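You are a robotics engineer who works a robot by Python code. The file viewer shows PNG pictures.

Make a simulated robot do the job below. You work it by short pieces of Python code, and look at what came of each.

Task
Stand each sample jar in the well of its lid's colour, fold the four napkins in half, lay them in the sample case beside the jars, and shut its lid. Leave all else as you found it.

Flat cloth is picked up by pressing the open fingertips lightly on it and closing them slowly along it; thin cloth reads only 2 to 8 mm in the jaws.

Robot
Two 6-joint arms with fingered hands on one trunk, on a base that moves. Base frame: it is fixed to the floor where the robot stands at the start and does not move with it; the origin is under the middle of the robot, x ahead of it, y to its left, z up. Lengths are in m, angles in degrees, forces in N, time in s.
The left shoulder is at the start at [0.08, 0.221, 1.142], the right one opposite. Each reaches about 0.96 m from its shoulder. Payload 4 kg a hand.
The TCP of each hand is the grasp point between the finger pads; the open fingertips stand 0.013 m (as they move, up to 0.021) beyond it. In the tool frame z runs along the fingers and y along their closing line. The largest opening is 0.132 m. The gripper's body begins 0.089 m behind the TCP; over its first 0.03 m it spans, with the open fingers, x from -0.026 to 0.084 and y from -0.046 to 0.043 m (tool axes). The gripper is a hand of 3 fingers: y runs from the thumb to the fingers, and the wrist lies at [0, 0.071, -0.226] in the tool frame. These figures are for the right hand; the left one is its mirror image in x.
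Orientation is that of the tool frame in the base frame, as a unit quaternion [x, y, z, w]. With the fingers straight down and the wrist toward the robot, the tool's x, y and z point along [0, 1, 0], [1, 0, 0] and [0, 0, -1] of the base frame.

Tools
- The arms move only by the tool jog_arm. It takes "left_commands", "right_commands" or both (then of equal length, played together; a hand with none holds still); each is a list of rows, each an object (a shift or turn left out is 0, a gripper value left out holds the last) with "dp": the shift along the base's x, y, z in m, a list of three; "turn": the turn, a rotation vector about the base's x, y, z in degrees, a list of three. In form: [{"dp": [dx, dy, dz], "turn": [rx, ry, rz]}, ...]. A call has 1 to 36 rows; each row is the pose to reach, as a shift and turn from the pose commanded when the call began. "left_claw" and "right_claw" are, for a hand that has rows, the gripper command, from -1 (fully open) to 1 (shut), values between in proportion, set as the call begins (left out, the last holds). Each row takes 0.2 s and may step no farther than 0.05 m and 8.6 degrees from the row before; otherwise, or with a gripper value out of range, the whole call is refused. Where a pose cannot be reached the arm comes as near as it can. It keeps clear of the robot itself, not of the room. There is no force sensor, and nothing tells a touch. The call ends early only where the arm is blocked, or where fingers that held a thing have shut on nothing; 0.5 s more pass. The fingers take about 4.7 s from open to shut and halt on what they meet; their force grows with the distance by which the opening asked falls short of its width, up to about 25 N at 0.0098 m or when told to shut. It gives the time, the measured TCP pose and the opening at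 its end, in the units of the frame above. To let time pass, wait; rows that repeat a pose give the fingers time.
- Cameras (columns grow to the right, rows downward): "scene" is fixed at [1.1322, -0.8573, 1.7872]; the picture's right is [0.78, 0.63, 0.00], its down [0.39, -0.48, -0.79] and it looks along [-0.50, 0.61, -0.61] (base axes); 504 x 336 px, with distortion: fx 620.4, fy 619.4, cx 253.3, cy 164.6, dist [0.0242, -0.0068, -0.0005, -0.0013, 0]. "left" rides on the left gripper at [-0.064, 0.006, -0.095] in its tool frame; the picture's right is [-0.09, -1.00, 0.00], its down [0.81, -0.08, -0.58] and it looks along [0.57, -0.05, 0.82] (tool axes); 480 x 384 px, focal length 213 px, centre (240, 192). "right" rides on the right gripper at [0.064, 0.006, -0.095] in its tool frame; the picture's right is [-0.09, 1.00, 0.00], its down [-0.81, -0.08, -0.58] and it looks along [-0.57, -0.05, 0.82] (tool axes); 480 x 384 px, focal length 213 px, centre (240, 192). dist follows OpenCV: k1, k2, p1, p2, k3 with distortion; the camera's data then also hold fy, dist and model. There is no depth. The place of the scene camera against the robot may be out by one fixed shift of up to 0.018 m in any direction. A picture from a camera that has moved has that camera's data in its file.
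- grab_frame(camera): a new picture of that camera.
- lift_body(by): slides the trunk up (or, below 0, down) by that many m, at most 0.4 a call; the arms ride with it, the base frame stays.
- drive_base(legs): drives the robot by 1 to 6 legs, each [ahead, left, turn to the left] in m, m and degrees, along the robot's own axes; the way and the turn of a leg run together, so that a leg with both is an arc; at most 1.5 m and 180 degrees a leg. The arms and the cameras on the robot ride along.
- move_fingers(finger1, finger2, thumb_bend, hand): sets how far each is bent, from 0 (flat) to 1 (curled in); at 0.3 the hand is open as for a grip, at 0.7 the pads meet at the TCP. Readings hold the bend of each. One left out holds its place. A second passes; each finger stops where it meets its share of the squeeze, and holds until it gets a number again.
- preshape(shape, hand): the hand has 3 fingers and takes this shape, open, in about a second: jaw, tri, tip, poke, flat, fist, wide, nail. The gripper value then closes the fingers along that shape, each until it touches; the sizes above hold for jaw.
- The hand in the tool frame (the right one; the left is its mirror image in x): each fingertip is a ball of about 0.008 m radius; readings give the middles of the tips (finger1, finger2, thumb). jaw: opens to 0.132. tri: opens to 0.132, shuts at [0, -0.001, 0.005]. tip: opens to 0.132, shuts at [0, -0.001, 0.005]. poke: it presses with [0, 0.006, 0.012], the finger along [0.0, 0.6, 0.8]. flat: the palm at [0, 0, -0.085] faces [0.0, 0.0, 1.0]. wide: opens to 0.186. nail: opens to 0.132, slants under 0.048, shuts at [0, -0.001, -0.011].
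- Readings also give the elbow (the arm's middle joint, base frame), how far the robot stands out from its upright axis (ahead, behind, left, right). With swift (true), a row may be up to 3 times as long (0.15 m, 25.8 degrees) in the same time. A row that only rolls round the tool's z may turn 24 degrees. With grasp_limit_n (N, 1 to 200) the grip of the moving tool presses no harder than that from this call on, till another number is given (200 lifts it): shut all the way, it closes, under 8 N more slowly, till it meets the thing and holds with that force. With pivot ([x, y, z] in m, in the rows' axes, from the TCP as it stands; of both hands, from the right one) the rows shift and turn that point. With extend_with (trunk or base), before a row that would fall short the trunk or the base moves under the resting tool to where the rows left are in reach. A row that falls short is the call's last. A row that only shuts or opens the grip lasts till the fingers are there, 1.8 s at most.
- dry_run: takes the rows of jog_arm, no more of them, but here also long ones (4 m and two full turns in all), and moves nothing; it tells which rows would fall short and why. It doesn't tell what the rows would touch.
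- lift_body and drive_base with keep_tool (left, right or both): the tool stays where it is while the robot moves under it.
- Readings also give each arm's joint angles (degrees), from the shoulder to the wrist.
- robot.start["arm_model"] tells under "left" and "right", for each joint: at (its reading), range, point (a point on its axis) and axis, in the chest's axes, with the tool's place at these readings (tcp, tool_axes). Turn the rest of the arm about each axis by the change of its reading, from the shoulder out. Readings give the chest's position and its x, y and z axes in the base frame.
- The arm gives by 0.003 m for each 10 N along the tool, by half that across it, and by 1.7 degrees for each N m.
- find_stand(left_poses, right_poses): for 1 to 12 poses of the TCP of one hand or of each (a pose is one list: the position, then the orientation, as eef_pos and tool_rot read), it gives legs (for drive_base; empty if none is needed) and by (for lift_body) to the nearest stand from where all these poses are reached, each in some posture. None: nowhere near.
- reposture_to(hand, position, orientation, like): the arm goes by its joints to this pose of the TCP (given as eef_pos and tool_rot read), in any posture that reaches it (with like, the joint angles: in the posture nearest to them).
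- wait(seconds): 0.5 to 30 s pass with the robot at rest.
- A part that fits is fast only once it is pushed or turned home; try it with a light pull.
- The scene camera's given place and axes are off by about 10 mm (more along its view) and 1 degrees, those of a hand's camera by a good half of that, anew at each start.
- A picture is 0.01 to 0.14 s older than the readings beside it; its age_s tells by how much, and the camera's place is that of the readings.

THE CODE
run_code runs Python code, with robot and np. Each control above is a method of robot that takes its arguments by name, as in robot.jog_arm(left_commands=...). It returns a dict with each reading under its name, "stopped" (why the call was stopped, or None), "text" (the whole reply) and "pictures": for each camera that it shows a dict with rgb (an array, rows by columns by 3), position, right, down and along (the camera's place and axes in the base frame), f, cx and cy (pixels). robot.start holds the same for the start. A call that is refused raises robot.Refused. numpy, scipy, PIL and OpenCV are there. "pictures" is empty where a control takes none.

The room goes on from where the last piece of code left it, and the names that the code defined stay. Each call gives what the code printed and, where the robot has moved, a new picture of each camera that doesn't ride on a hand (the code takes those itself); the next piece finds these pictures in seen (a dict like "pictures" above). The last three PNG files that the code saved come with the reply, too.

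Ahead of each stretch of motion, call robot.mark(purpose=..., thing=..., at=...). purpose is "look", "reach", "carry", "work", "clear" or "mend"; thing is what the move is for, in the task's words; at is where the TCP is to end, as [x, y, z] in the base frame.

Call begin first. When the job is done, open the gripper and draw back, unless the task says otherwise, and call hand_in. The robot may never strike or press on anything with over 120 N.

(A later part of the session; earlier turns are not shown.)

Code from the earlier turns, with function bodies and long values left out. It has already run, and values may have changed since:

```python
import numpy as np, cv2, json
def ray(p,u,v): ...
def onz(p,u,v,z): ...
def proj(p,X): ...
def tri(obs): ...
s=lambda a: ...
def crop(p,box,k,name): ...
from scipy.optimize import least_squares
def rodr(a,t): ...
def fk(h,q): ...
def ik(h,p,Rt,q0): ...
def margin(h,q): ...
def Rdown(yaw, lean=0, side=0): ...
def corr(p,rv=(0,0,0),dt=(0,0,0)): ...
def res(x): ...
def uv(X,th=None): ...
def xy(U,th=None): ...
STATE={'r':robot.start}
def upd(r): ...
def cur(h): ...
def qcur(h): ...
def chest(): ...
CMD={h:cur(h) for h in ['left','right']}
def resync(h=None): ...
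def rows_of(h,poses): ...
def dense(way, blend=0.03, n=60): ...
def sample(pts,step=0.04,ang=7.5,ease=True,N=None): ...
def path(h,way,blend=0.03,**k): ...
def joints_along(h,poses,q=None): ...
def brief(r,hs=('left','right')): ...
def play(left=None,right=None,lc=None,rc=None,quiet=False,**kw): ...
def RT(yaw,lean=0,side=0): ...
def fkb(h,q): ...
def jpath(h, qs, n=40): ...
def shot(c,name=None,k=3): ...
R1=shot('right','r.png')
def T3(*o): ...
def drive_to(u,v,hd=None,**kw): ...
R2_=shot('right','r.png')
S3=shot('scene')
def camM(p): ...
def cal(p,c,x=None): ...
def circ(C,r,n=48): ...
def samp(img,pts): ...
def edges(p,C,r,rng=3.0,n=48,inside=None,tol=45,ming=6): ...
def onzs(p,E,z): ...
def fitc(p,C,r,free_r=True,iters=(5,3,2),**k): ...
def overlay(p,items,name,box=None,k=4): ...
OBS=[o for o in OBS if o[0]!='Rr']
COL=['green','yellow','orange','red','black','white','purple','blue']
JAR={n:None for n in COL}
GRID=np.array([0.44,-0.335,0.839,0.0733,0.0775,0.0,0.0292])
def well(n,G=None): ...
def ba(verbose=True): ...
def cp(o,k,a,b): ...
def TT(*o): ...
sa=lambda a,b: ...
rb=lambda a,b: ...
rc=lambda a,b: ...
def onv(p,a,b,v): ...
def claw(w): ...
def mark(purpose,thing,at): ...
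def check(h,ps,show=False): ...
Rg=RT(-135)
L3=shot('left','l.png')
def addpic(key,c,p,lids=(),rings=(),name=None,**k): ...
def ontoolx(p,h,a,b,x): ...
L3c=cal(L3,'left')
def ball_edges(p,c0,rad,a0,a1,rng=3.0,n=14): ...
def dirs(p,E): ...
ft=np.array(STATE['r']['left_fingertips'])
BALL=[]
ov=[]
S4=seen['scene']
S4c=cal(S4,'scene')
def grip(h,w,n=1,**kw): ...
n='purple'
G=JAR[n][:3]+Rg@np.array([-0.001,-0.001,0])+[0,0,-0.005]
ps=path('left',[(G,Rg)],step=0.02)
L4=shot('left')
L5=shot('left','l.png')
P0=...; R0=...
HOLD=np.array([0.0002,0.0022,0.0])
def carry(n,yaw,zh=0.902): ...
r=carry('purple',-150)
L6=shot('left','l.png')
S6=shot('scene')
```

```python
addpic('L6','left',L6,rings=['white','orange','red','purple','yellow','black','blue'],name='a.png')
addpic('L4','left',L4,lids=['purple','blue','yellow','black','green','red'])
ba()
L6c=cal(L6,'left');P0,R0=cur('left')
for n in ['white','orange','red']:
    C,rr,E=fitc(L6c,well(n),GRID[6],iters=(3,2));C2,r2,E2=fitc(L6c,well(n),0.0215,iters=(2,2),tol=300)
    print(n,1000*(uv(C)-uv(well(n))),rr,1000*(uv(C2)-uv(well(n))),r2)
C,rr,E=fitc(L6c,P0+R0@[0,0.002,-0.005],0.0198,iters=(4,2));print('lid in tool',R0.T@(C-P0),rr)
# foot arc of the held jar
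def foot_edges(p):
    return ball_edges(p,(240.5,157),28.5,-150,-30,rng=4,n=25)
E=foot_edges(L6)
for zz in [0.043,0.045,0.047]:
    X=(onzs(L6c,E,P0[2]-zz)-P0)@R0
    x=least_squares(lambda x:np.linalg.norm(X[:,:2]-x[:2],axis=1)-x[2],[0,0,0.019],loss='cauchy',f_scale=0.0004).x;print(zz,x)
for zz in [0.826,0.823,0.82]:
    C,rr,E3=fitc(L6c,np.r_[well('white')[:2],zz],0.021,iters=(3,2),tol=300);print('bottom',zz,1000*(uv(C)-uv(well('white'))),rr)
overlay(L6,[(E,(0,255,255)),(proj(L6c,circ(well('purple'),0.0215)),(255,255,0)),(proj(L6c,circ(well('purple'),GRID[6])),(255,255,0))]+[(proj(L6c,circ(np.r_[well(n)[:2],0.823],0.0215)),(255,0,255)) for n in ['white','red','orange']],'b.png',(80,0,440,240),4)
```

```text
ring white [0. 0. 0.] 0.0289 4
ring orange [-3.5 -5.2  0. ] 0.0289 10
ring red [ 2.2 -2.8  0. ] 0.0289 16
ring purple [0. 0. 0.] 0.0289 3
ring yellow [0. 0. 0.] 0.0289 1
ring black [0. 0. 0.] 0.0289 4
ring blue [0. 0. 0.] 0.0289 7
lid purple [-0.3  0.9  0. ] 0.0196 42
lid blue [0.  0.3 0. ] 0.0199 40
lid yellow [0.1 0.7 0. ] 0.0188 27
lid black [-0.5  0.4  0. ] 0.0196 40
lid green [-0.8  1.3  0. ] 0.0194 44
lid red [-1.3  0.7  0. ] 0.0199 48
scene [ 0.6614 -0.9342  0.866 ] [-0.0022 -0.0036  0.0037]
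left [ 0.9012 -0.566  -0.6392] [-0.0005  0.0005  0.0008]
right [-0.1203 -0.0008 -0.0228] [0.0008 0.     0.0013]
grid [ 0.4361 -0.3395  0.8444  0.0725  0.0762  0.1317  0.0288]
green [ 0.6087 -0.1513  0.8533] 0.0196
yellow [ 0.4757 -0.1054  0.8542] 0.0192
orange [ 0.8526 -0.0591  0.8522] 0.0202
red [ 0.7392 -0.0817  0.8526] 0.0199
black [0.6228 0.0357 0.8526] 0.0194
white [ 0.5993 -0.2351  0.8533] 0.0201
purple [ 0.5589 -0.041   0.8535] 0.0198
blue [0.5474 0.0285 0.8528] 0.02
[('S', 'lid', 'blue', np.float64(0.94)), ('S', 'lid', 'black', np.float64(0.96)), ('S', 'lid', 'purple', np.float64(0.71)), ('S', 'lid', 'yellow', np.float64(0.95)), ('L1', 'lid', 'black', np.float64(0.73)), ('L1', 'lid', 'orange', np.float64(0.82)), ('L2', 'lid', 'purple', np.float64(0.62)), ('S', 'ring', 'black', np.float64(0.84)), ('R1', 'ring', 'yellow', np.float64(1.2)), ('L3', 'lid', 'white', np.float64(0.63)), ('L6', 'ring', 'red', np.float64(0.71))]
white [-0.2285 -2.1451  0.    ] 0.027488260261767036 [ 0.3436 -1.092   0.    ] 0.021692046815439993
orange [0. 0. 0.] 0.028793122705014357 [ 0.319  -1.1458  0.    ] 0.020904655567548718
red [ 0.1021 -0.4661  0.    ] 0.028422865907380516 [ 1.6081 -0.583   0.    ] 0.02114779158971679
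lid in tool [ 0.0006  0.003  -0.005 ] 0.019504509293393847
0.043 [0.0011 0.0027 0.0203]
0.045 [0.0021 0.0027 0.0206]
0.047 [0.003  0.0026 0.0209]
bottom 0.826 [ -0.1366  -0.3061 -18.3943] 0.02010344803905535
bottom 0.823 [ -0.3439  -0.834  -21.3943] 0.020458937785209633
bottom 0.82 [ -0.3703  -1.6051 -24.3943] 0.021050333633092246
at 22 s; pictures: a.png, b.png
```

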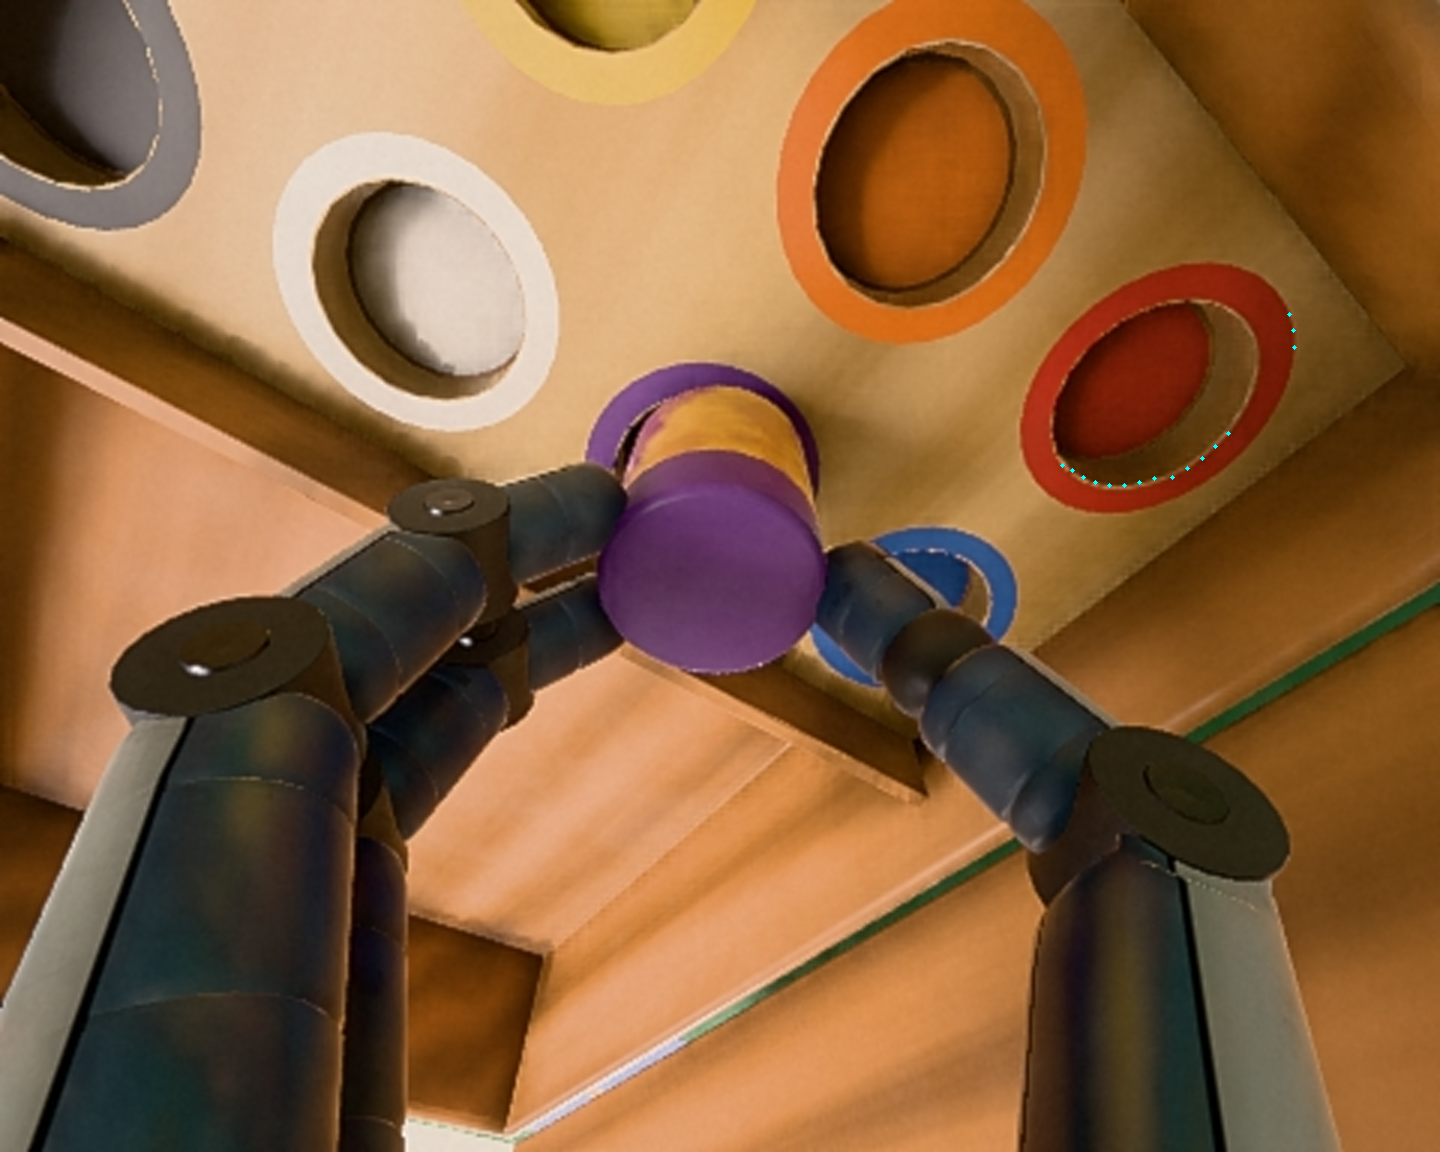

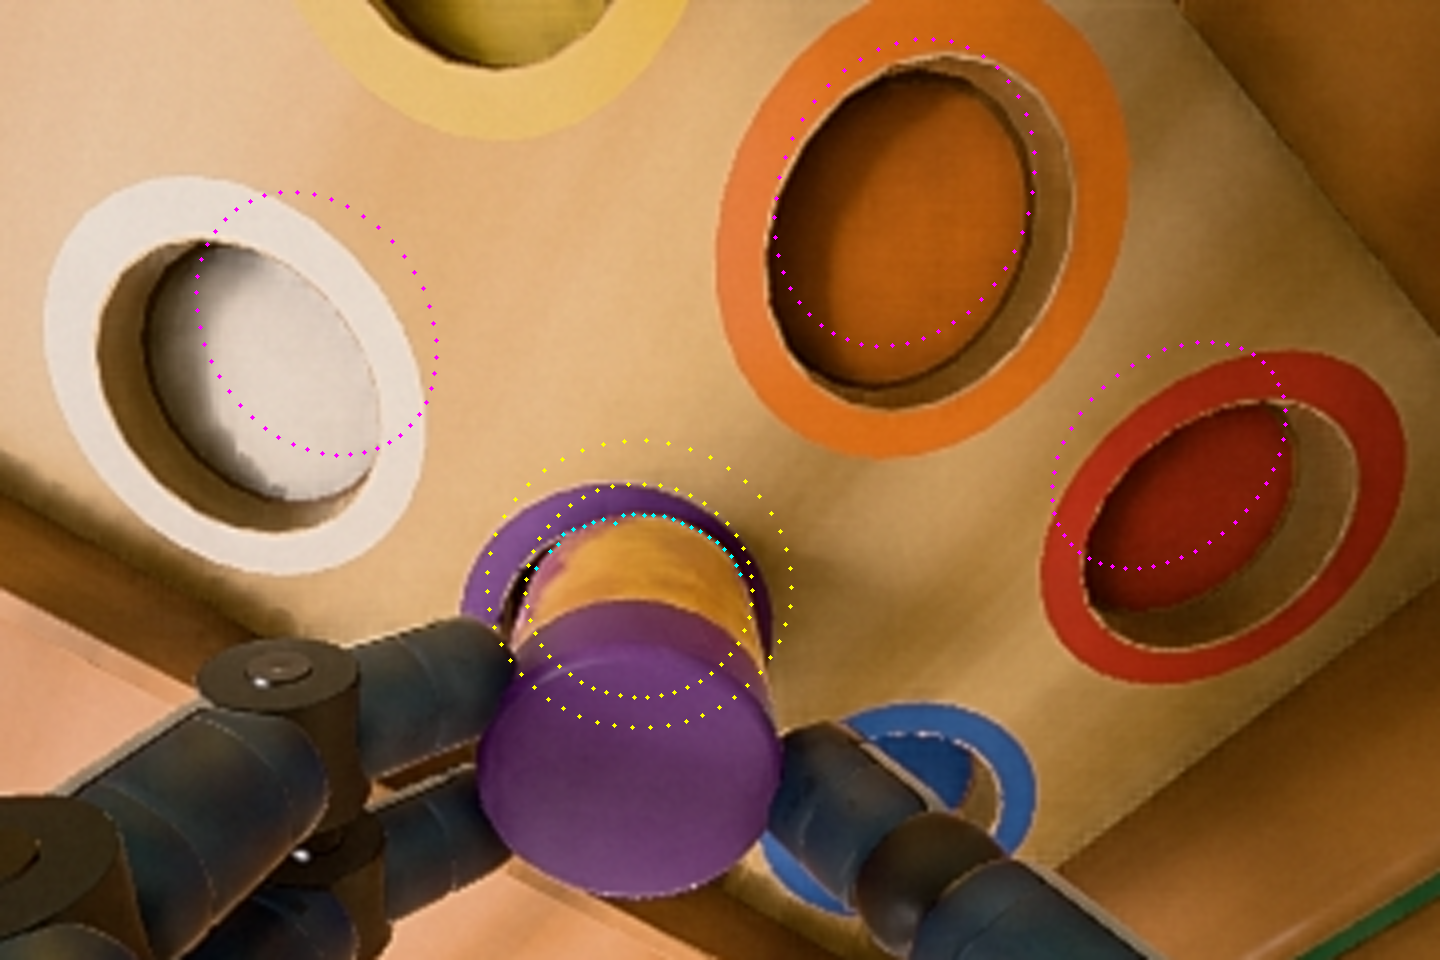

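```python
OBS=[o for o in OBS if o[0]!='L6']
man=dict(white=[(273,245),(559,325),(385,132),(480,430)],orange=[(778,195),(1086,130),(905,343),(1040,260)],red=[(1021,425),(1294,335),(1215,263),(1115,513)],purple=[(700,363),(587,455),(820,470),(625,392)],yellow=[(615,105),(470,10),(752,10),(530,78)],black=[(201,145),(105,230),(172,10),(20,200)],blue=[(935,527),(1017,595),(990,545),(870,686),(813,640)])
ov=[]
for n,pp in man.items():
    X=onzs(L6c,s(np.array(pp,float)),GRID[2])
    x=least_squares(lambda x:np.r_[np.linalg.norm(X[:,:2]-x[:2],axis=1)-x[2],0.1*(x[2]-0.029)],np.r_[well(n)[:2],0.029]).x
    C,rr,E=fitc(L6c,np.r_[x[:2],GRID[2]],x[2],free_r=False,iters=(2.5,2),tol=70,n=72)
    print(n,1000*(uv(C)-uv(well(n))),rr,len(E));OBS.append(('L6','ring',n,E));ov.append((E,(0,255,255)))
ba()
L6c=cal(L6,'left')
overlay(L6,ov+[(proj(L6c,circ(well(n),GRID[6])),(255,0,255)) for n in COL],'a.png',(0,0,440,240),3)
```

```text
white [ -2.0684 -10.268    0.    ] 0.03083739799405956 72
orange [ 1.504  -5.6731  0.    ] 0.0302090528445593 63
red [ 4.8028 -5.3234  0.    ] 0.030391850603982123 72
purple [ 1.5042 -9.8907  0.    ] 0.03035443911986901 24
yellow [-1.8501 -6.4293  0.    ] 0.03004956506920545 23
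black [ -5.2125 -10.9883   0.    ] 0.029854404514019533 28
blue [ 5.0738 -9.3439  0.    ] 0.03036926226412057 44
scene [ 0.561  -0.7108  0.8702] [-0.0075 -0.007   0.0082]
left [ 0.6902 -0.5875 -0.3902] [ 0.0007 -0.0016  0.0008]
right [-0.3156  0.1168  0.1324] [0.0037 0.0006 0.0019]
grid [ 0.4379 -0.3442  0.8523  0.0717  0.0756  0.1012  0.0287]
green [ 0.6077 -0.1491  0.8528] 0.0196
yellow [ 0.4752 -0.1028  0.8532] 0.0191
orange [ 0.8518 -0.0582  0.8525] 0.0202
red [ 0.7384 -0.0802  0.8525] 0.02
black [0.6225 0.0374 0.8521] 0.0195
white [ 0.5981 -0.2328  0.8528] 0.0201
purple [ 0.5584 -0.0389  0.8528] 0.0197
blue [0.5472 0.0305 0.8521] 0.02
[('S', 'lid', 'blue', np.float64(0.95)), ('S', 'lid', 'black', np.float64(0.94)), ('S', 'lid', 'purple', np.float64(0.72)), ('S', 'lid', 'yellow', np.float64(0.94)), ('L1', 'lid', 'black', np.float64(0.73)), ('L1', 'lid', 'red', np.float64(0.61)), ('L1', 'lid', 'orange', np.float64(0.85)), ('L2', 'lid', 'purple', np.float64(0.62)), ('S', 'ring', 'black', np.float64(0.97)), ('S', 'ring', 'purple', np.float64(0.68)), ('S', 'ring', 'blue', np.float64(0.63)), ('R1', 'ring', 'yellow', np.float64(1.13)), ('L3', 'lid', 'white', np.float64(0.65))]
at 22 s; pictures: a.png
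```

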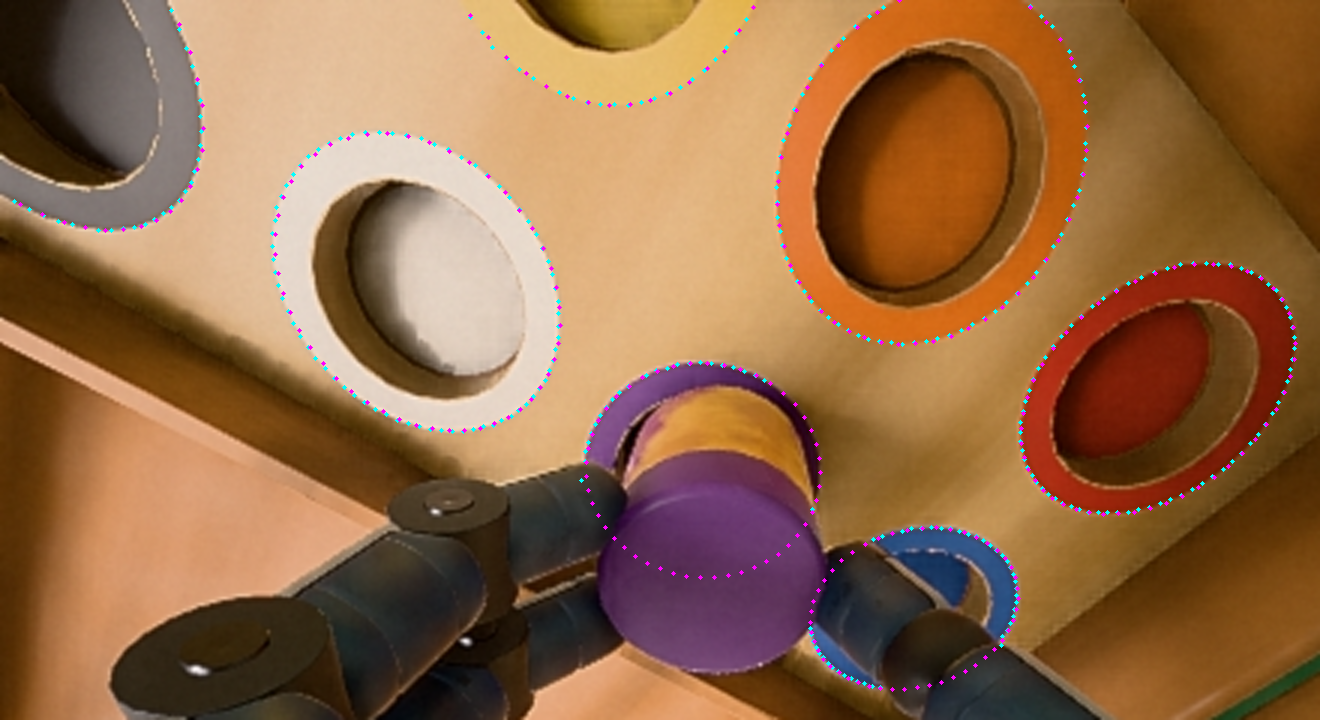

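```python
P0,R0=cur('left')
for n in ['white','orange','red']:
    C2,r2,E2=fitc(L6c,well(n),0.0215,iters=(2,2),tol=300);print(n,1000*(uv(C2)-uv(well(n))),r2)
for zz in [0.836,0.833,0.830,0.827]:
    print(zz,(proj(L6c,circ(np.r_[well('white')[:2],zz],0.0212,200))[:,0].min()+.5)*3,(proj(L6c,circ(np.r_[well('orange')[:2],zz],0.0212,200))[:,0].max()+.5)*3,(proj(L6c,circ(np.r_[well('red')[:2],zz],0.0212,200))[:,0].max()+.5)*3)
C,rr,E=fitc(L6c,P0+R0@[0,0.002,-0.004],0.0198,iters=(4,2));print('lid in tool',R0.T@(C-P0),rr)
E=foot_edges(L6)
for zz in [0.041,0.043,0.045,0.047]:
    X=(onzs(L6c,E,P0[2]-zz)-P0)@R0
    x=least_squares(lambda x:np.linalg.norm(X[:,:2]-x[:2],axis=1)-0.019,[0,0],loss='cauchy',f_scale=0.0004).x;print(zz,x)
print('well in tool',R0.T@(well('purple')-P0))
# table height from jar feet in L3 (near arc of the foot)
L3c=cal(L3,'left')
for n,(a,b) in dict(purple=(728,335),green=(590,646),red=(925,753)).items():
    for zz in [0.806,0.803,0.80]:
        print(n,zz,(proj(L3c,circ(np.r_[JAR[n][:2],zz],0.019,200))[:,1].min()+.5)*3,b)
Sc=cal(S3,'scene');R1c=cal(R1,'right');R2c=cal(R2_,'right')
print('FL top',TT((Sc,sa(300,107)),(R1c,rb(135,303))))
print('div back',TT((Sc,sa(1150,833)),(R2c,rc(738,10)),(L6c,(s(922),s(800)))))
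print('tray BL corner',uv(onz(L6c,s(1405),s(368),GRID[2])),'left wall',uv(onz(L6c,s(1122),s(0),GRID[2])),'back wall',uv(onz(L6c,s(1035),s(645),GRID[2])),'divider',uv(onz(L6c,s(0),s(238),GRID[2])))
for z in [0.885,0.89,0.895]: print(z,'back rim inner',uv(onz(L6c,s(1440),s(552),z)),uv(onz(L6c,s(510),s(1130),z)),'outer',uv(onz(L6c,s(1440),s(582),z)))
print('floor corner',[uv(onz(L6c,s(551),s(950),z)) for z in (0.81,0.815,0.82)])
```

```text
white [-0.0495  0.1484  0.    ] 0.021466922927089894
orange [-0.383  -0.0011  0.    ] 0.02118836628048098
red [-0.2402  0.3724  0.    ] 0.021513105484680124
0.836 353.2720388683255 1012.593152037011 1210.4069619747377
0.833 359.58409820110455 1007.3770905761577 1202.791063409017
0.83 365.68520849316064 1002.3621442401575 1195.4202769539
0.827 371.58755728465 997.5240877907542 1188.274861967701
lid in tool [-0.0009  0.002  -0.004 ] 0.01948785393374884
0.041 [-0.0026  0.0017]
0.043 [-0.002   0.0016]
0.045 [-0.0014  0.0015]
0.047 [-0.0007  0.0015]
well in tool [0.0054 0.0049 0.0497]
purple 0.806 337.44084998295057 335
purple 0.803 334.58882256143767 335
purple 0.8 331.81752971755657 335
green 0.806 647.7918079600419 646
green 0.803 642.4092177416733 646
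green 0.8 637.1392762252069 646
red 0.806 754.5203217216149 753
red 0.803 748.7716047245917 753
red 0.8 743.1292399291247 753
FL top (array([ 0.3886, -0.2962,  0.8876]), array([0.002, 0.002]))
div back (array([ 0.6898, -0.4617,  0.8727]), array([0.0027, 0.0014, 0.0021]))
tray BL corner [ 0.6907 -0.307   0.8523] left wall [ 0.5877 -0.3062  0.8523] back wall [ 0.6897 -0.4063  0.8523] divider [ 0.4366 -0.4579  0.8523]
0.885 back rim inner [ 0.7024 -0.3319  0.885 ] [ 0.7044 -0.7741  0.885 ] outer [ 0.7105 -0.3351  0.885 ]
0.89 back rim inner [ 0.6952 -0.3331  0.89  ] [ 0.6971 -0.7553  0.89  ] outer [ 0.7029 -0.3362  0.89  ]
0.895 back rim inner [ 0.6881 -0.3344  0.895 ] [ 0.6899 -0.7364  0.895 ] outer [ 0.6954 -0.3373  0.895 ]
floor corner [array([ 0.6931, -0.7421,  0.81  ]), array([ 0.6891, -0.7318,  0.815 ]), array([ 0.6851, -0.7214,  0.82  ])]
at 22 s; pictures: none, as the robot has not moved
```

```python
HOLD=np.array([-0.0011,0.0017,0.0]);ZSEAT=0.8825
def lower(n,W=None,hold=None,z=None):
    P0,R0=cur('left');pc,Rc=CMD['left'];W=well(n) if W is None else W;hold=HOLD if hold is None else hold
    foot=P0+R0@(hold+[0,0,0.045]);d=(W-foot)*[1,1,0];print('correction mm',1000*uv(d))
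    a=pc+d;z=ZSEAT if z is None else z;zs=[min(pc[2],0.903),0.896,0.889,z+0.002,z]
    return play(left=[(np.r_[a[:2],k],Rc) for k in zs])
r=lower('purple')
L7=shot('left','l.png');S7=shot('scene');crop(S7,(210,210,400,336),7,'b.png')
L7c=cal(L7,'left');P0,R0=cur('left')
C,rr,E=fitc(L7c,P0+R0@[0,0.002,-0.004],0.0198,iters=(4,2));print('lid in tool',R0.T@(C-P0),rr,'lid - well',1000*(uv(C)-uv(well('purple'))))
```

```text
correction mm [ 0.5322 -7.189  -0.    ]
t 23.6 stopped None base [0.2468, -0.3101, 19.4] chest [0.2491, -0.3077, 1.3819]
  left uv [ 0.5828 -0.4191  0.8832] w 0.0325 q [-44.0, 9.5, 0.0, 102.2, -38.8, -96.9, -115.3] err [-0.0004 -0.0007  0.0007] 0.4
lid in tool [-0.0011  0.0018 -0.004 ] 0.019502697191269333 lid - well [-0.644   0.534  34.9396]
at 24 s; pictures: scene, l.png, b.png
```

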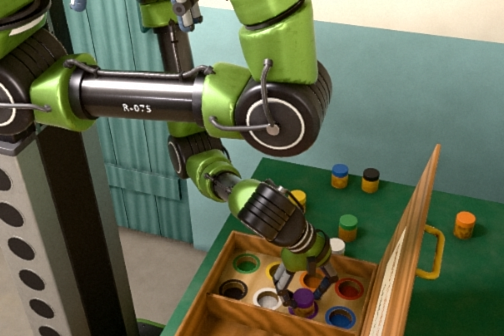

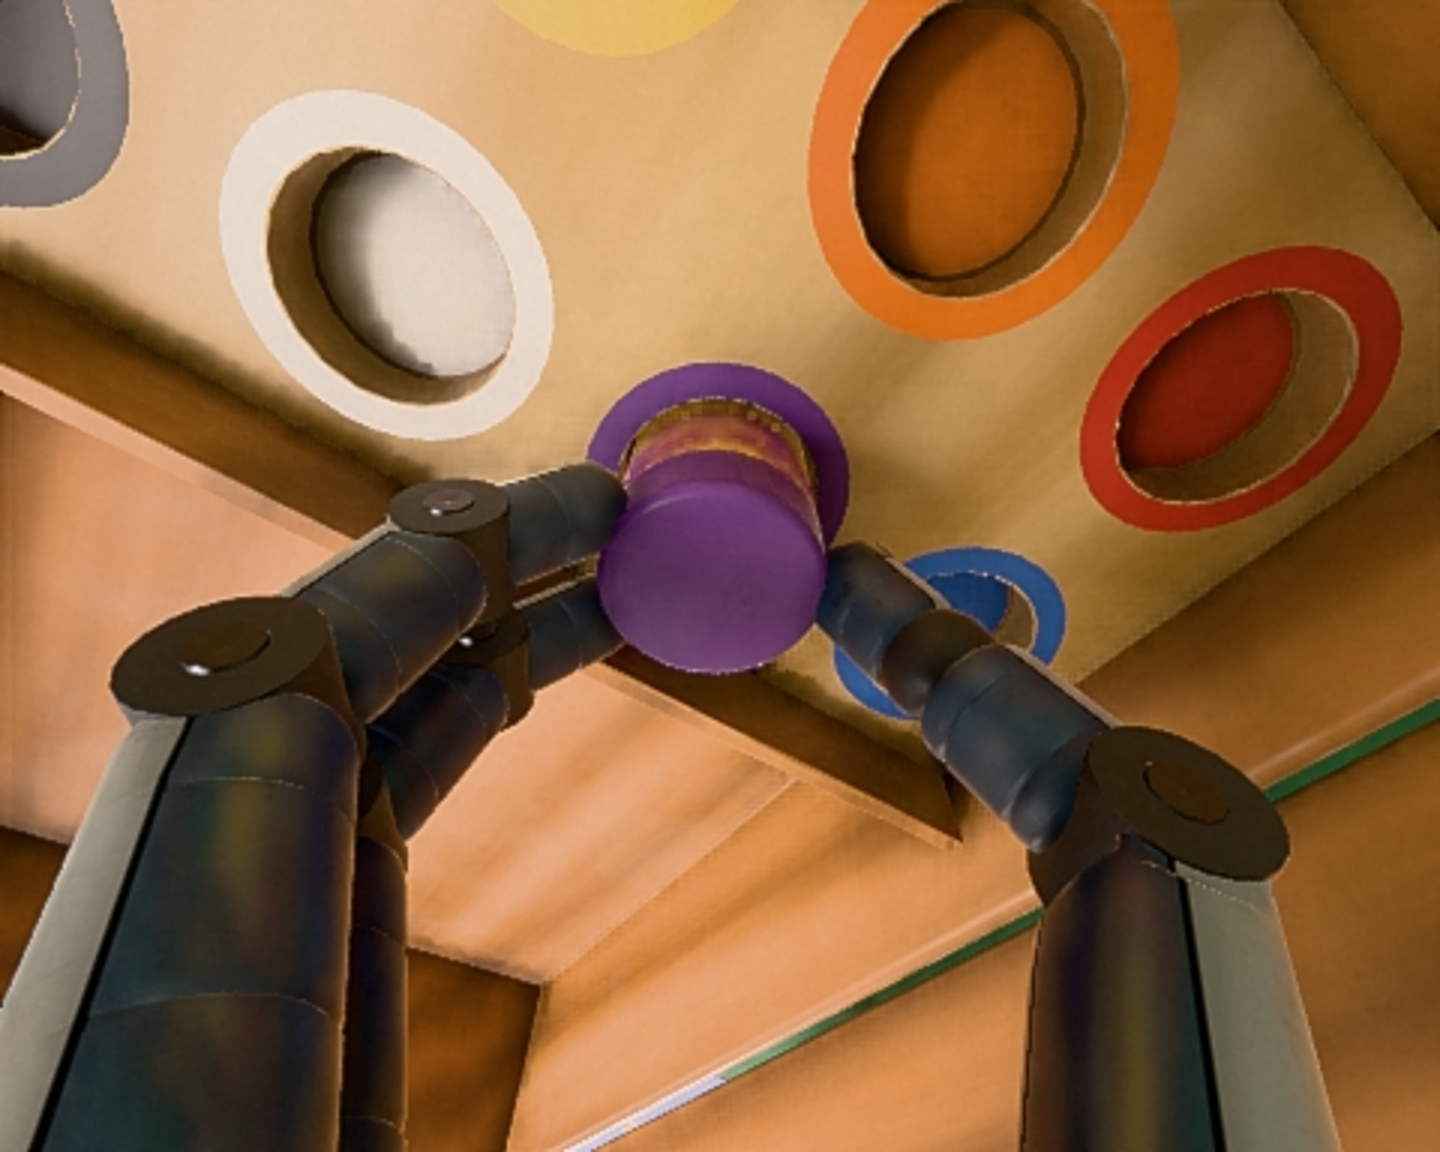

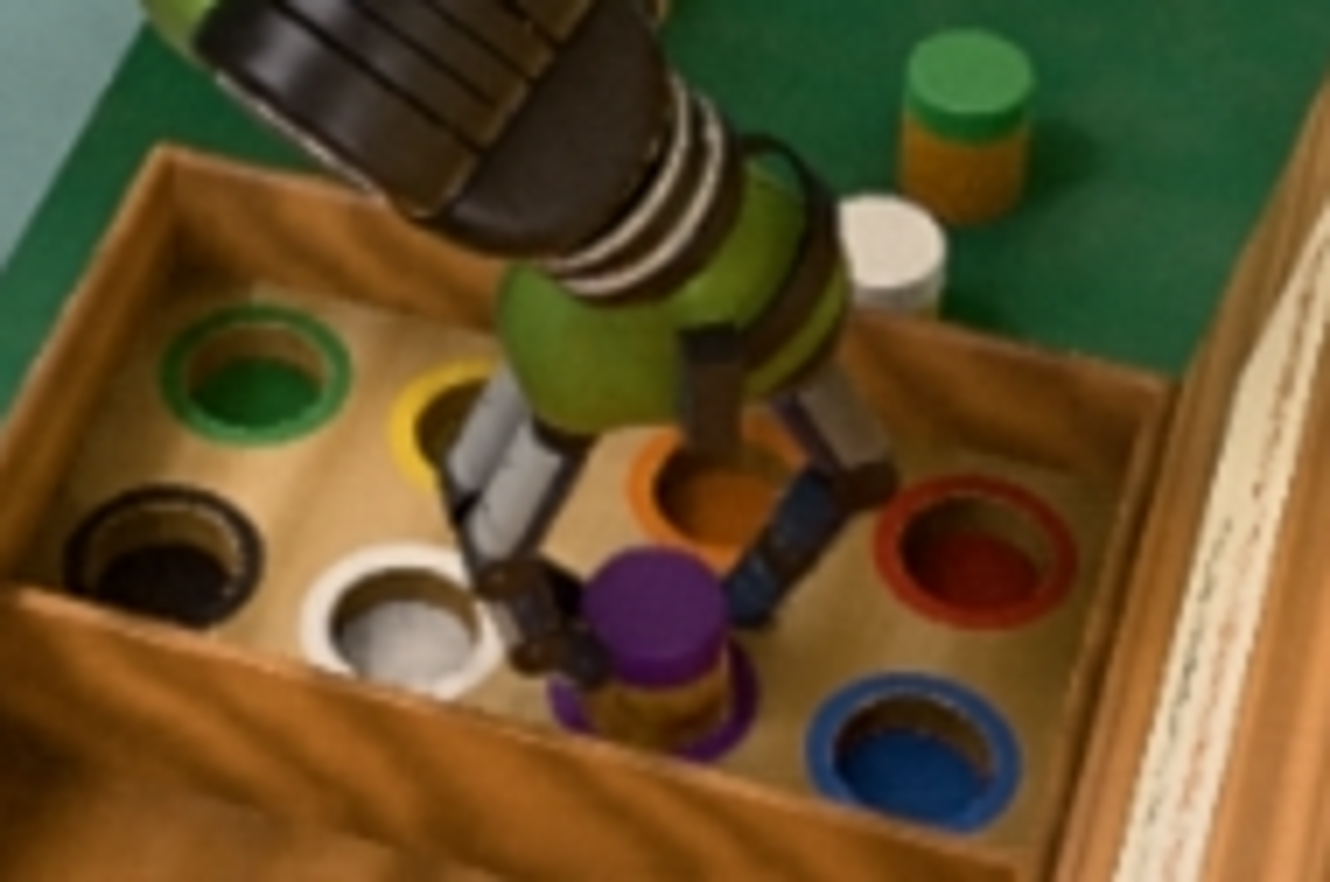

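```python
def lidfit(p,guess,**k):
    pc=cal(p,'left');C,rr,E=fitc(pc,guess,0.0196,iters=(5,3,2),**k);return C,rr,len(E)
def release(n,w=0.041):
    mark('clear',n+' jar',CMD['left'][0]+[0,0,0.04])
    r=grip('left',w,quiet=True)
    p=shot('left');C,rr,k=lidfit(p,np.r_[well(n)[:2],0.8865])
    print('released',n,'w',r['left_grip_width'],'lid-well mm',1000*(uv(C)-uv(well(n)))[:2],'r',round(rr,4),k)
    p0,R0=CMD['left'];play(left=[(p0+[0,0,d],R0) for d in (0.015,0.04)],quiet=True)
    return p
def fetch(n,yaw,dz=-0.005,zc=0.94):
    p0,R0=CMD['left'];Rg=RT(yaw);G=JAR[n][:3]-Rg@HOLD+[0,0,dz]
    ps=path('left',[(np.r_[p0[:2]+0.12*(G[:2]-p0[:2]),zc],R0),(np.r_[G[:2]+0.1*(p0[:2]-G[:2]),zc-0.01],Rg),(G+[0,0,0.05],Rg),(G+[0,0,0.025],Rg)],blend=0.016,step=0.045)
    ps+=[(G+[0,0,0.012],Rg),(G+[0,0,0.003],Rg),(G,Rg)]
    e,m=check('left',ps);assert e<0.002
    mark('reach',n+' jar',G)
    r=play(left=ps,lc=claw(0.06),quiet=True);assert not r['stopped']
    p=shot('left');P0,R0=cur('left');C,rr,k=lidfit(p,JAR[n][:3]);off=R0.T@(C-P0);print('before grip',1000*off,round(rr,4),k)
    assert np.linalg.norm(off[:2]-HOLD[:2])<0.006
    r=grip('left',0.0,grasp_limit_n=10,quiet=True)
    p=shot('left');P0,R0=cur('left');C,rr,k=lidfit(p,JAR[n][:3]);print('gripped',r['left_grip_width'],1000*R0.T@(C-P0),round(rr,4),k)
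    assert 0.028<r['left_grip_width']<0.038
    return p
def carry(n,yaw,zh=0.906,zc=0.96,yaw_hi=None):
    p0,R0=CMD['left'];Rw=RT(yaw);W=well(n)-Rw@HOLD;Rh=Rw if yaw_hi is None else RT(yaw_hi)
    d=W[:2]-p0[:2]
    ps=path('left',[(np.r_[p0[:2],0.915],R0),(np.r_[p0[:2]+0.25*d,zc],R0),(np.r_[W[:2],zc],Rh),(np.r_[W[:2],zh],Rw)],blend=0.016,step=0.042)
    e,m=check('left',ps);assert e<0.002
    print(np.round([uv(p)[1:] for p,_ in ps],3).T)
    mark('carry',n+' jar',np.r_[W[:2],ZSEAT])
    r=play(left=ps,quiet=True);assert not r['stopped'];return r
def survey(n,name='l.png'):
    # local well position from the rings in this picture, and the jar's place in the hand
    p=shot('left');pc=cal(p,'left');P0,R0=cur('left');Es=[]
    for m in COL:
        c=proj(pc,well(m))[0]
        if m in DONE or not(-20<c[0]<500 and -20<c[1]<230):continue
        E=edges(pc,well(m),GRID[6],3.5,72,tol=70)
        if len(E)>=10:Es.append((m,E,onzs(pc,E,GRID[2])))
    f=lambda x:np.concatenate([np.linalg.norm(X[:,:2]-well(m)[:2]-x,axis=1)-GRID[6] for m,E,X in Es])
    sol=least_squares(f,[0,0],loss='cauchy',f_scale=0.0004);sh=np.r_[sol.x,0]
    C,rr,k=lidfit(p,P0+R0@(HOLD+[0,0,-0.004]));lid=R0.T@(C-P0)
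    F=foot_edges(p);X=(onzs(pc,F,P0[2]-0.045)-P0)@R0
    ft=least_squares(lambda x:np.linalg.norm(X[:,:2]-x[:2],axis=1)-0.019,[0,0],loss='cauchy',f_scale=0.0004).x
    print('grid shift mm',1000*uv(sh),'inliers',(np.abs(sol.fun)<0.0006).sum(),'of',len(sol.fun),[m for m,_,_ in Es],'lid',1000*lid,round(rr,4),'foot',1000*ft,'w',STATE['r']['left_grip_width'])
    overlay(p,[(proj(pc,circ(well(m)+sh,GRID[6])),(255,0,255)) for m in COL]+[(F,(0,255,255))],name,(0,0,480,300),3)
    return well(n)+sh,np.r_[ft,0],p
DONE=[]
release('purple');DONE.append('purple')
fetch('blue',-120)
carry('blue',-125,yaw_hi=-130)
W,ft,Lb=survey('blue')
```

```text
released purple w 0.0406 lid-well mm [-0.2834  0.6457] r 0.0196 37
left rows 16 ik err 0.0000 margin 13 last q [  22.   -7.    0.  115.  -24.  -75. -143.] elbow zmin 1.005
before grip [-0.297   0.6547 -4.4719] 0.0201 47
gripped 0.0335 [-1.1232  1.5407 -5.2685] 0.0201 42
left rows 16 ik err 0.0000 margin 4 last q [ -38.   23.    0.   86.  -42. -107. -100.] elbow zmin 1.005
[[ 0.031  0.029 -0.003 -0.039 -0.076 -0.115 -0.153 -0.192 -0.231 -0.27  -0.309 -0.348 -0.387 -0.419 -0.419 -0.419]
 [ 0.869  0.909  0.929  0.943  0.957  0.96   0.96   0.96   0.96   0.96   0.96   0.96   0.96   0.946  0.918  0.906]]
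grid shift mm [ 0.2936 -0.128   0.    ] inliers 110 of 118 ['red', 'blue'] lid [-0.5324  1.5693 -4.0011] 0.0202 foot [-1.6174  1.0049] w 0.0332
at 36 s; pictures: scene, l.png
```

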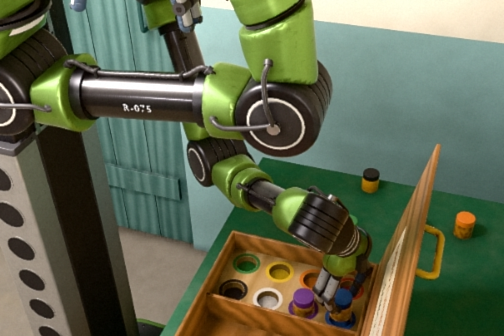

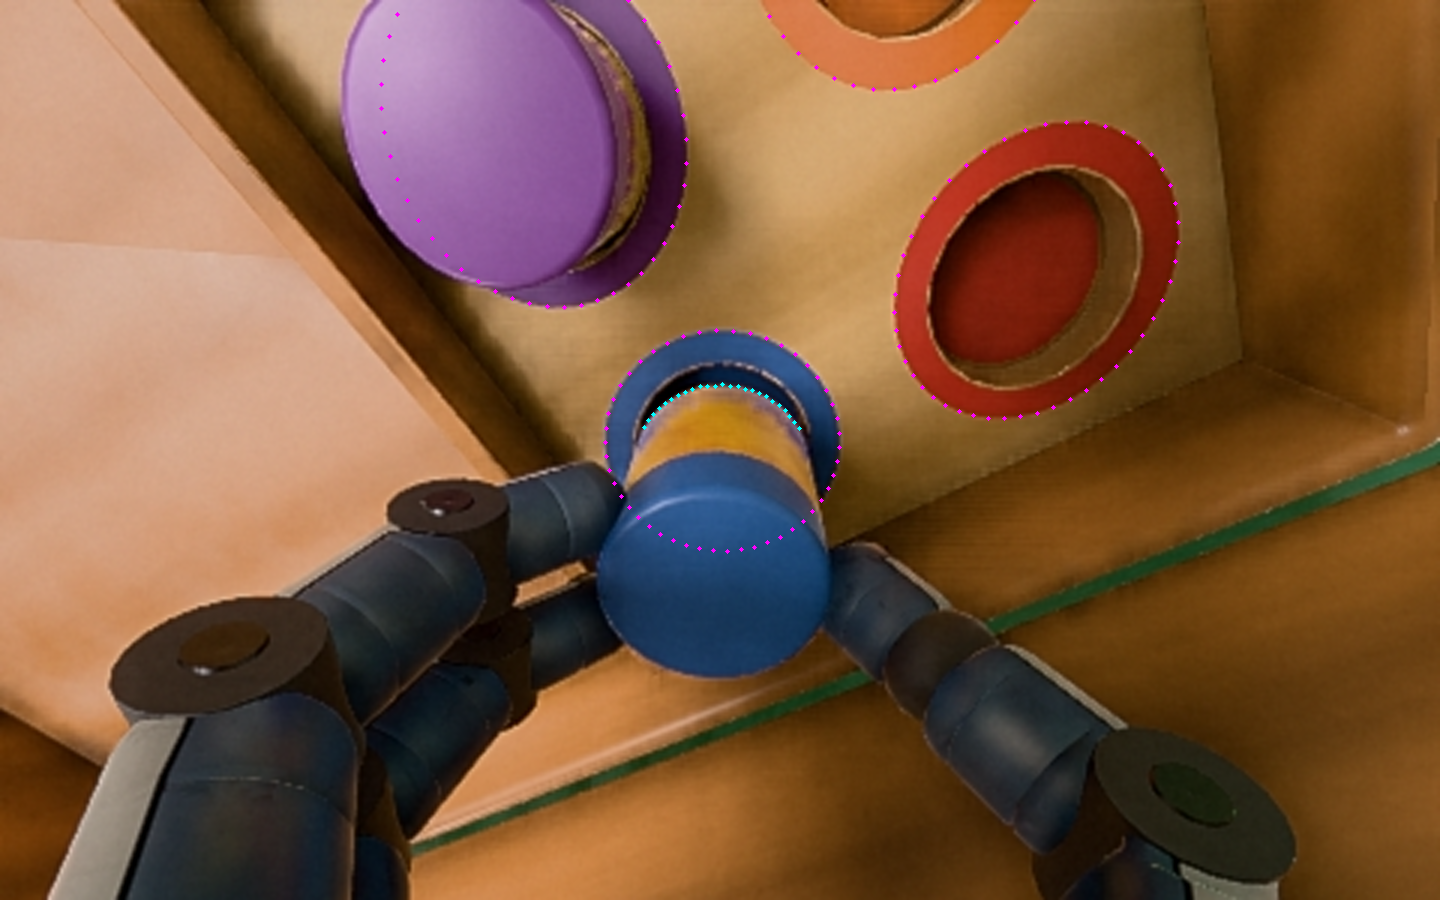

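```python
def spheres(h,w=0.06):
    g=w/2+0.008;sx=-1 if h=='left' else 1
    S_=[((x,g,0.005),0.009) for x in(-.012,.012)]+[((x,0.025+0.6*g,-0.024),0.013) for x in(-.012,.012)]+[((x,0.036+0.37*g,-0.056),0.016) for x in(-.012,.012)]
    S_+=[((0,-g,0.004),0.009),((0,-0.023-0.6*g,-0.022),0.011),((0,-0.038-0.37*g,-0.055),0.015),((0,0.015,-0.11),0.033),((0,-0.015,-0.11),0.033),((sx*0.064,0.006,-0.10),0.025),((0,0.035,-0.17),0.045),((0,0.071,-0.226),0.06)]
    return np.array([a for a,b in S_]),np.array([b for a,b in S_])
LA=np.array([0.704,0.893]);LB=np.array([0.768,1.20])
def lid_dist(U):
    d=LB-LA;t=np.clip(((U[:,[0,2]]-LA)@d)/(d@d),0,1);e=np.linalg.norm(U[:,[0,2]]-(LA+t[:,None]*d),axis=1)
    dv=np.maximum(np.maximum(U[:,1]+0.294,-0.752-U[:,1]),0);return np.hypot(e,dv)
def lid_clear(h,ps,w=0.06):
    c,r_=spheres(h,w);o=[]
    for p,Rm in dense([CMD[h]]+list(ps),0)[::3]:
        U=np.array([uv(x) for x in p+c@Rm.T]);o.append((lid_dist(U)-r_).min())
    return min(o)
def fetch(n,yaw,dz=-0.005,zc=0.94,via=None):
    p0,R0=CMD['left'];Rg=RT(yaw);G=JAR[n][:3]-Rg@HOLD+[0,0,dz]
    nx=G[:2] if via is None else xy([*via,0])[:2];pv=p0[:2] if via is None else nx
    way=[(np.r_[p0[:2]+0.12*(nx-p0[:2]),zc],R0)]+([] if via is None else [(np.r_[nx,zc],Rg)])+[(np.r_[G[:2]+0.1*(pv-G[:2]),zc-0.01],Rg),(G+[0,0,0.05],Rg),(G+[0,0,0.025],Rg)]
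    ps=path('left',way,blend=0.016,step=0.045)
    ps+=[(G+[0,0,0.012],Rg),(G+[0,0,0.003],Rg),(G,Rg)]
    e,m=check('left',ps);lc=lid_clear('left',ps,0.055);print('lid clearance',round(lc,3));assert e<0.002 and lc>0.002
    mark('reach',n+' jar',G)
    r=play(left=ps,lc=claw(0.06),quiet=True);assert not r['stopped']
    p=shot('left');P0,R0=cur('left');C,rr,k=lidfit(p,JAR[n][:3]);off=R0.T@(C-P0);print('before grip',1000*off,round(rr,4),k)
    assert np.linalg.norm(off[:2]-HOLD[:2])<0.006
    r=grip('left',0.0,grasp_limit_n=10,quiet=True)
    p=shot('left');P0,R0=cur('left');C,rr,k=lidfit(p,JAR[n][:3]);print('gripped',r['left_grip_width'],1000*R0.T@(C-P0),round(rr,4),k)
    assert 0.028<r['left_grip_width']<0.038
    return p
def carry(n,yaw,zh=0.906,zc=0.96,yaw_hi=None,via=None):
    p0,R0=CMD['left'];Rw=RT(yaw);W=well(n)-Rw@HOLD;Rh=Rw if yaw_hi is None else RT(yaw_hi)
    nx=W[:2] if via is None else xy([*via,0])[:2];d=nx-p0[:2];L_=np.linalg.norm(d)
    way=[(np.r_[p0[:2],0.918],R0),(np.r_[p0[:2]+min(0.25*L_ if L_>0.25 else 0.03,0.08)*d/L_,zc],R0)]+([] if via is None else [(np.r_[nx,zc],Rh)])+[(np.r_[W[:2],zc],Rh),(np.r_[W[:2],zh],Rw)]
    ps=path('left',way,blend=0.014,step=0.04)
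    e,m=check('left',ps);lc=lid_clear('left',ps,0.033);print('lid clearance',round(lc,3));assert e<0.002 and lc>0.002
    print(np.round([uv(p) for p,_ in ps],3).T)
    mark('carry',n+' jar',np.r_[W[:2],ZSEAT])
    r=play(left=ps,quiet=True);assert not r['stopped'];return r
r=lower('blue',W,(ft+HOLD)/2)
release('blue');DONE.append('blue')
fetch('red',-140,via=(0.635,-0.22))
carry('red',-135,via=(0.635,-0.22))
W,ft,Lb=survey('red')
```

```text
correction mm [ 0.6541  0.19   -0.    ]
t 37.0 stopped None base [0.2468, -0.3101, 19.4] chest [0.2495, -0.3076, 1.3819]
  left uv [ 0.6552 -0.4194  0.8829] w 0.0332 q [-38.6, 22.4, 0.0, 84.0, -41.8, -105.0, -97.8] err [-0.0001 -0.0009  0.0004] 0.2
released blue w 0.0409 lid-well mm [ 1.7348 -0.4276] r 0.0198 33
left rows 14 ik err 0.0000 margin 5 last q [   4.   15.    0.   88.  -24.  -71. -142.] elbow zmin 1.014
lid clearance 0.021
before grip [-0.7386  0.4635 -4.9144] 0.0198 44
gripped 0.0332 [-0.6515  1.0173 -4.7134] 0.0198 39
left rows 13 ik err 0.0000 margin 10 last q [ -31.   15.    0.   99.  -39. -100. -115.] elbow zmin 1.018
lid clearance 0.014
[[ 0.74   0.74   0.731  0.713  0.691  0.668  0.645  0.639  0.645  0.651  0.655  0.655  0.655]
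 [-0.08  -0.08  -0.092 -0.116 -0.146 -0.176 -0.206 -0.242 -0.279 -0.317 -0.343 -0.343 -0.343]
 [ 0.868  0.906  0.94   0.96   0.96   0.96   0.96   0.96   0.96   0.96   0.944  0.917  0.906]]
grid shift mm [0.1535 0.173  0.    ] inliers 124 of 131 ['orange', 'red', 'white'] lid [-0.5624  1.0093 -4.0014] 0.0199 foot [-0.483   0.7133] w 0.0322
at 48 s; pictures: scene, l.png
```

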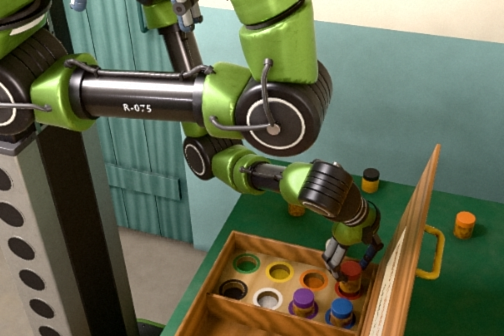

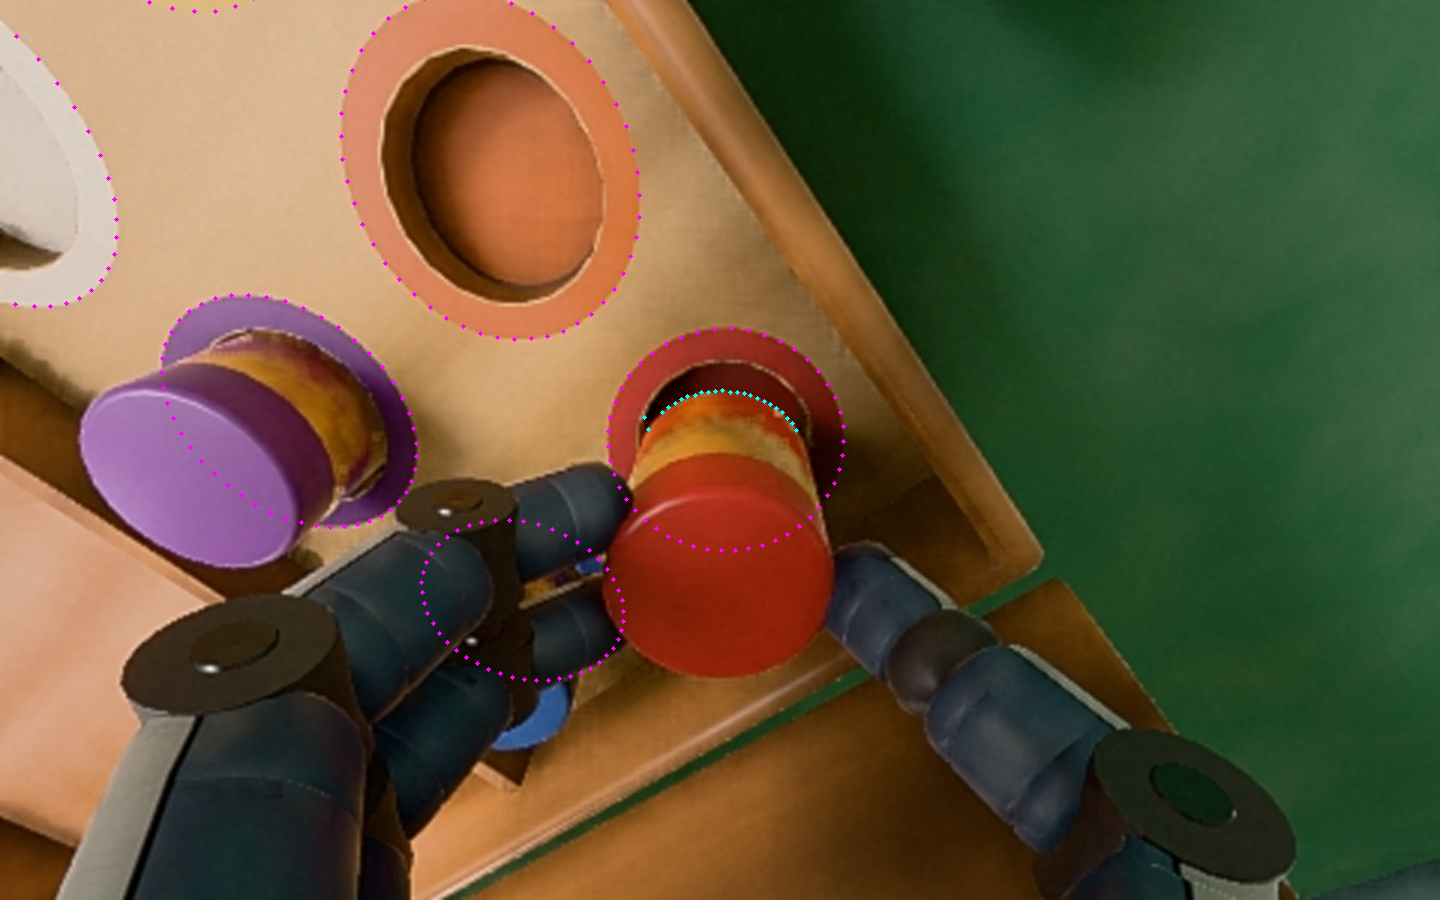

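```python
r=lower('red',W,(ft+np.array([-0.0006,0.001,0]))/2,z=0.8835)
release('red',0.039);DONE.append('red')
fetch('orange',-140,via=(0.635,-0.22))
carry('orange',-152,via=(0.625,-0.22))
W,ft,Lb=survey('orange')
```

```text
correction mm [-0.2272  1.2924 -0.    ]
t 49.4 stopped None base [0.2468, -0.3101, 19.4] chest [0.2494, -0.3074, 1.3819]
  left uv [ 0.6545 -0.3431  0.8834] w 0.0322 q [-31.2, 13.7, 0.0, 96.7, -39.1, -97.2, -113.2] err [ 0.0002 -0.0009 -0.0001] 0.1
released red w 0.0375 lid-well mm [0.531  0.7632] r 0.0197 36
left rows 15 ik err 0.0000 margin 12 last q [   5.   35.    0.   57.  -25.  -60. -138.] elbow zmin 1.016
lid clearance 0.015
before grip [-0.274  -0.0258 -5.0036] 0.0198 43
gripped 0.0332 [ 0.0945  1.9027 -5.3106] 0.02 40
left rows 15 ik err 0.0000 margin 14 last q [ -36.    4.    0.  113.  -35.  -96. -126.] elbow zmin 1.010
lid clearance 0.074
[[ 0.854  0.853  0.831  0.803  0.771  0.738  0.706  0.674  0.641  0.618  0.606  0.593  0.583  0.583  0.583]
 [-0.058 -0.058 -0.074 -0.094 -0.117 -0.14  -0.163 -0.185 -0.208 -0.24  -0.277 -0.315 -0.344 -0.344 -0.344]
 [ 0.869  0.909  0.935  0.955  0.96   0.96   0.96   0.96   0.96   0.96   0.96   0.96   0.946  0.918  0.906]]
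grid shift mm [-0.2326  0.2856  0.    ] inliers 200 of 207 ['green', 'yellow', 'orange', 'black', 'white'] lid [ 0.905   1.7547 -4.    ] 0.0201 foot [-0.4361  1.4365] w 0.0329
at 60 s; pictures: scene, l.png
```

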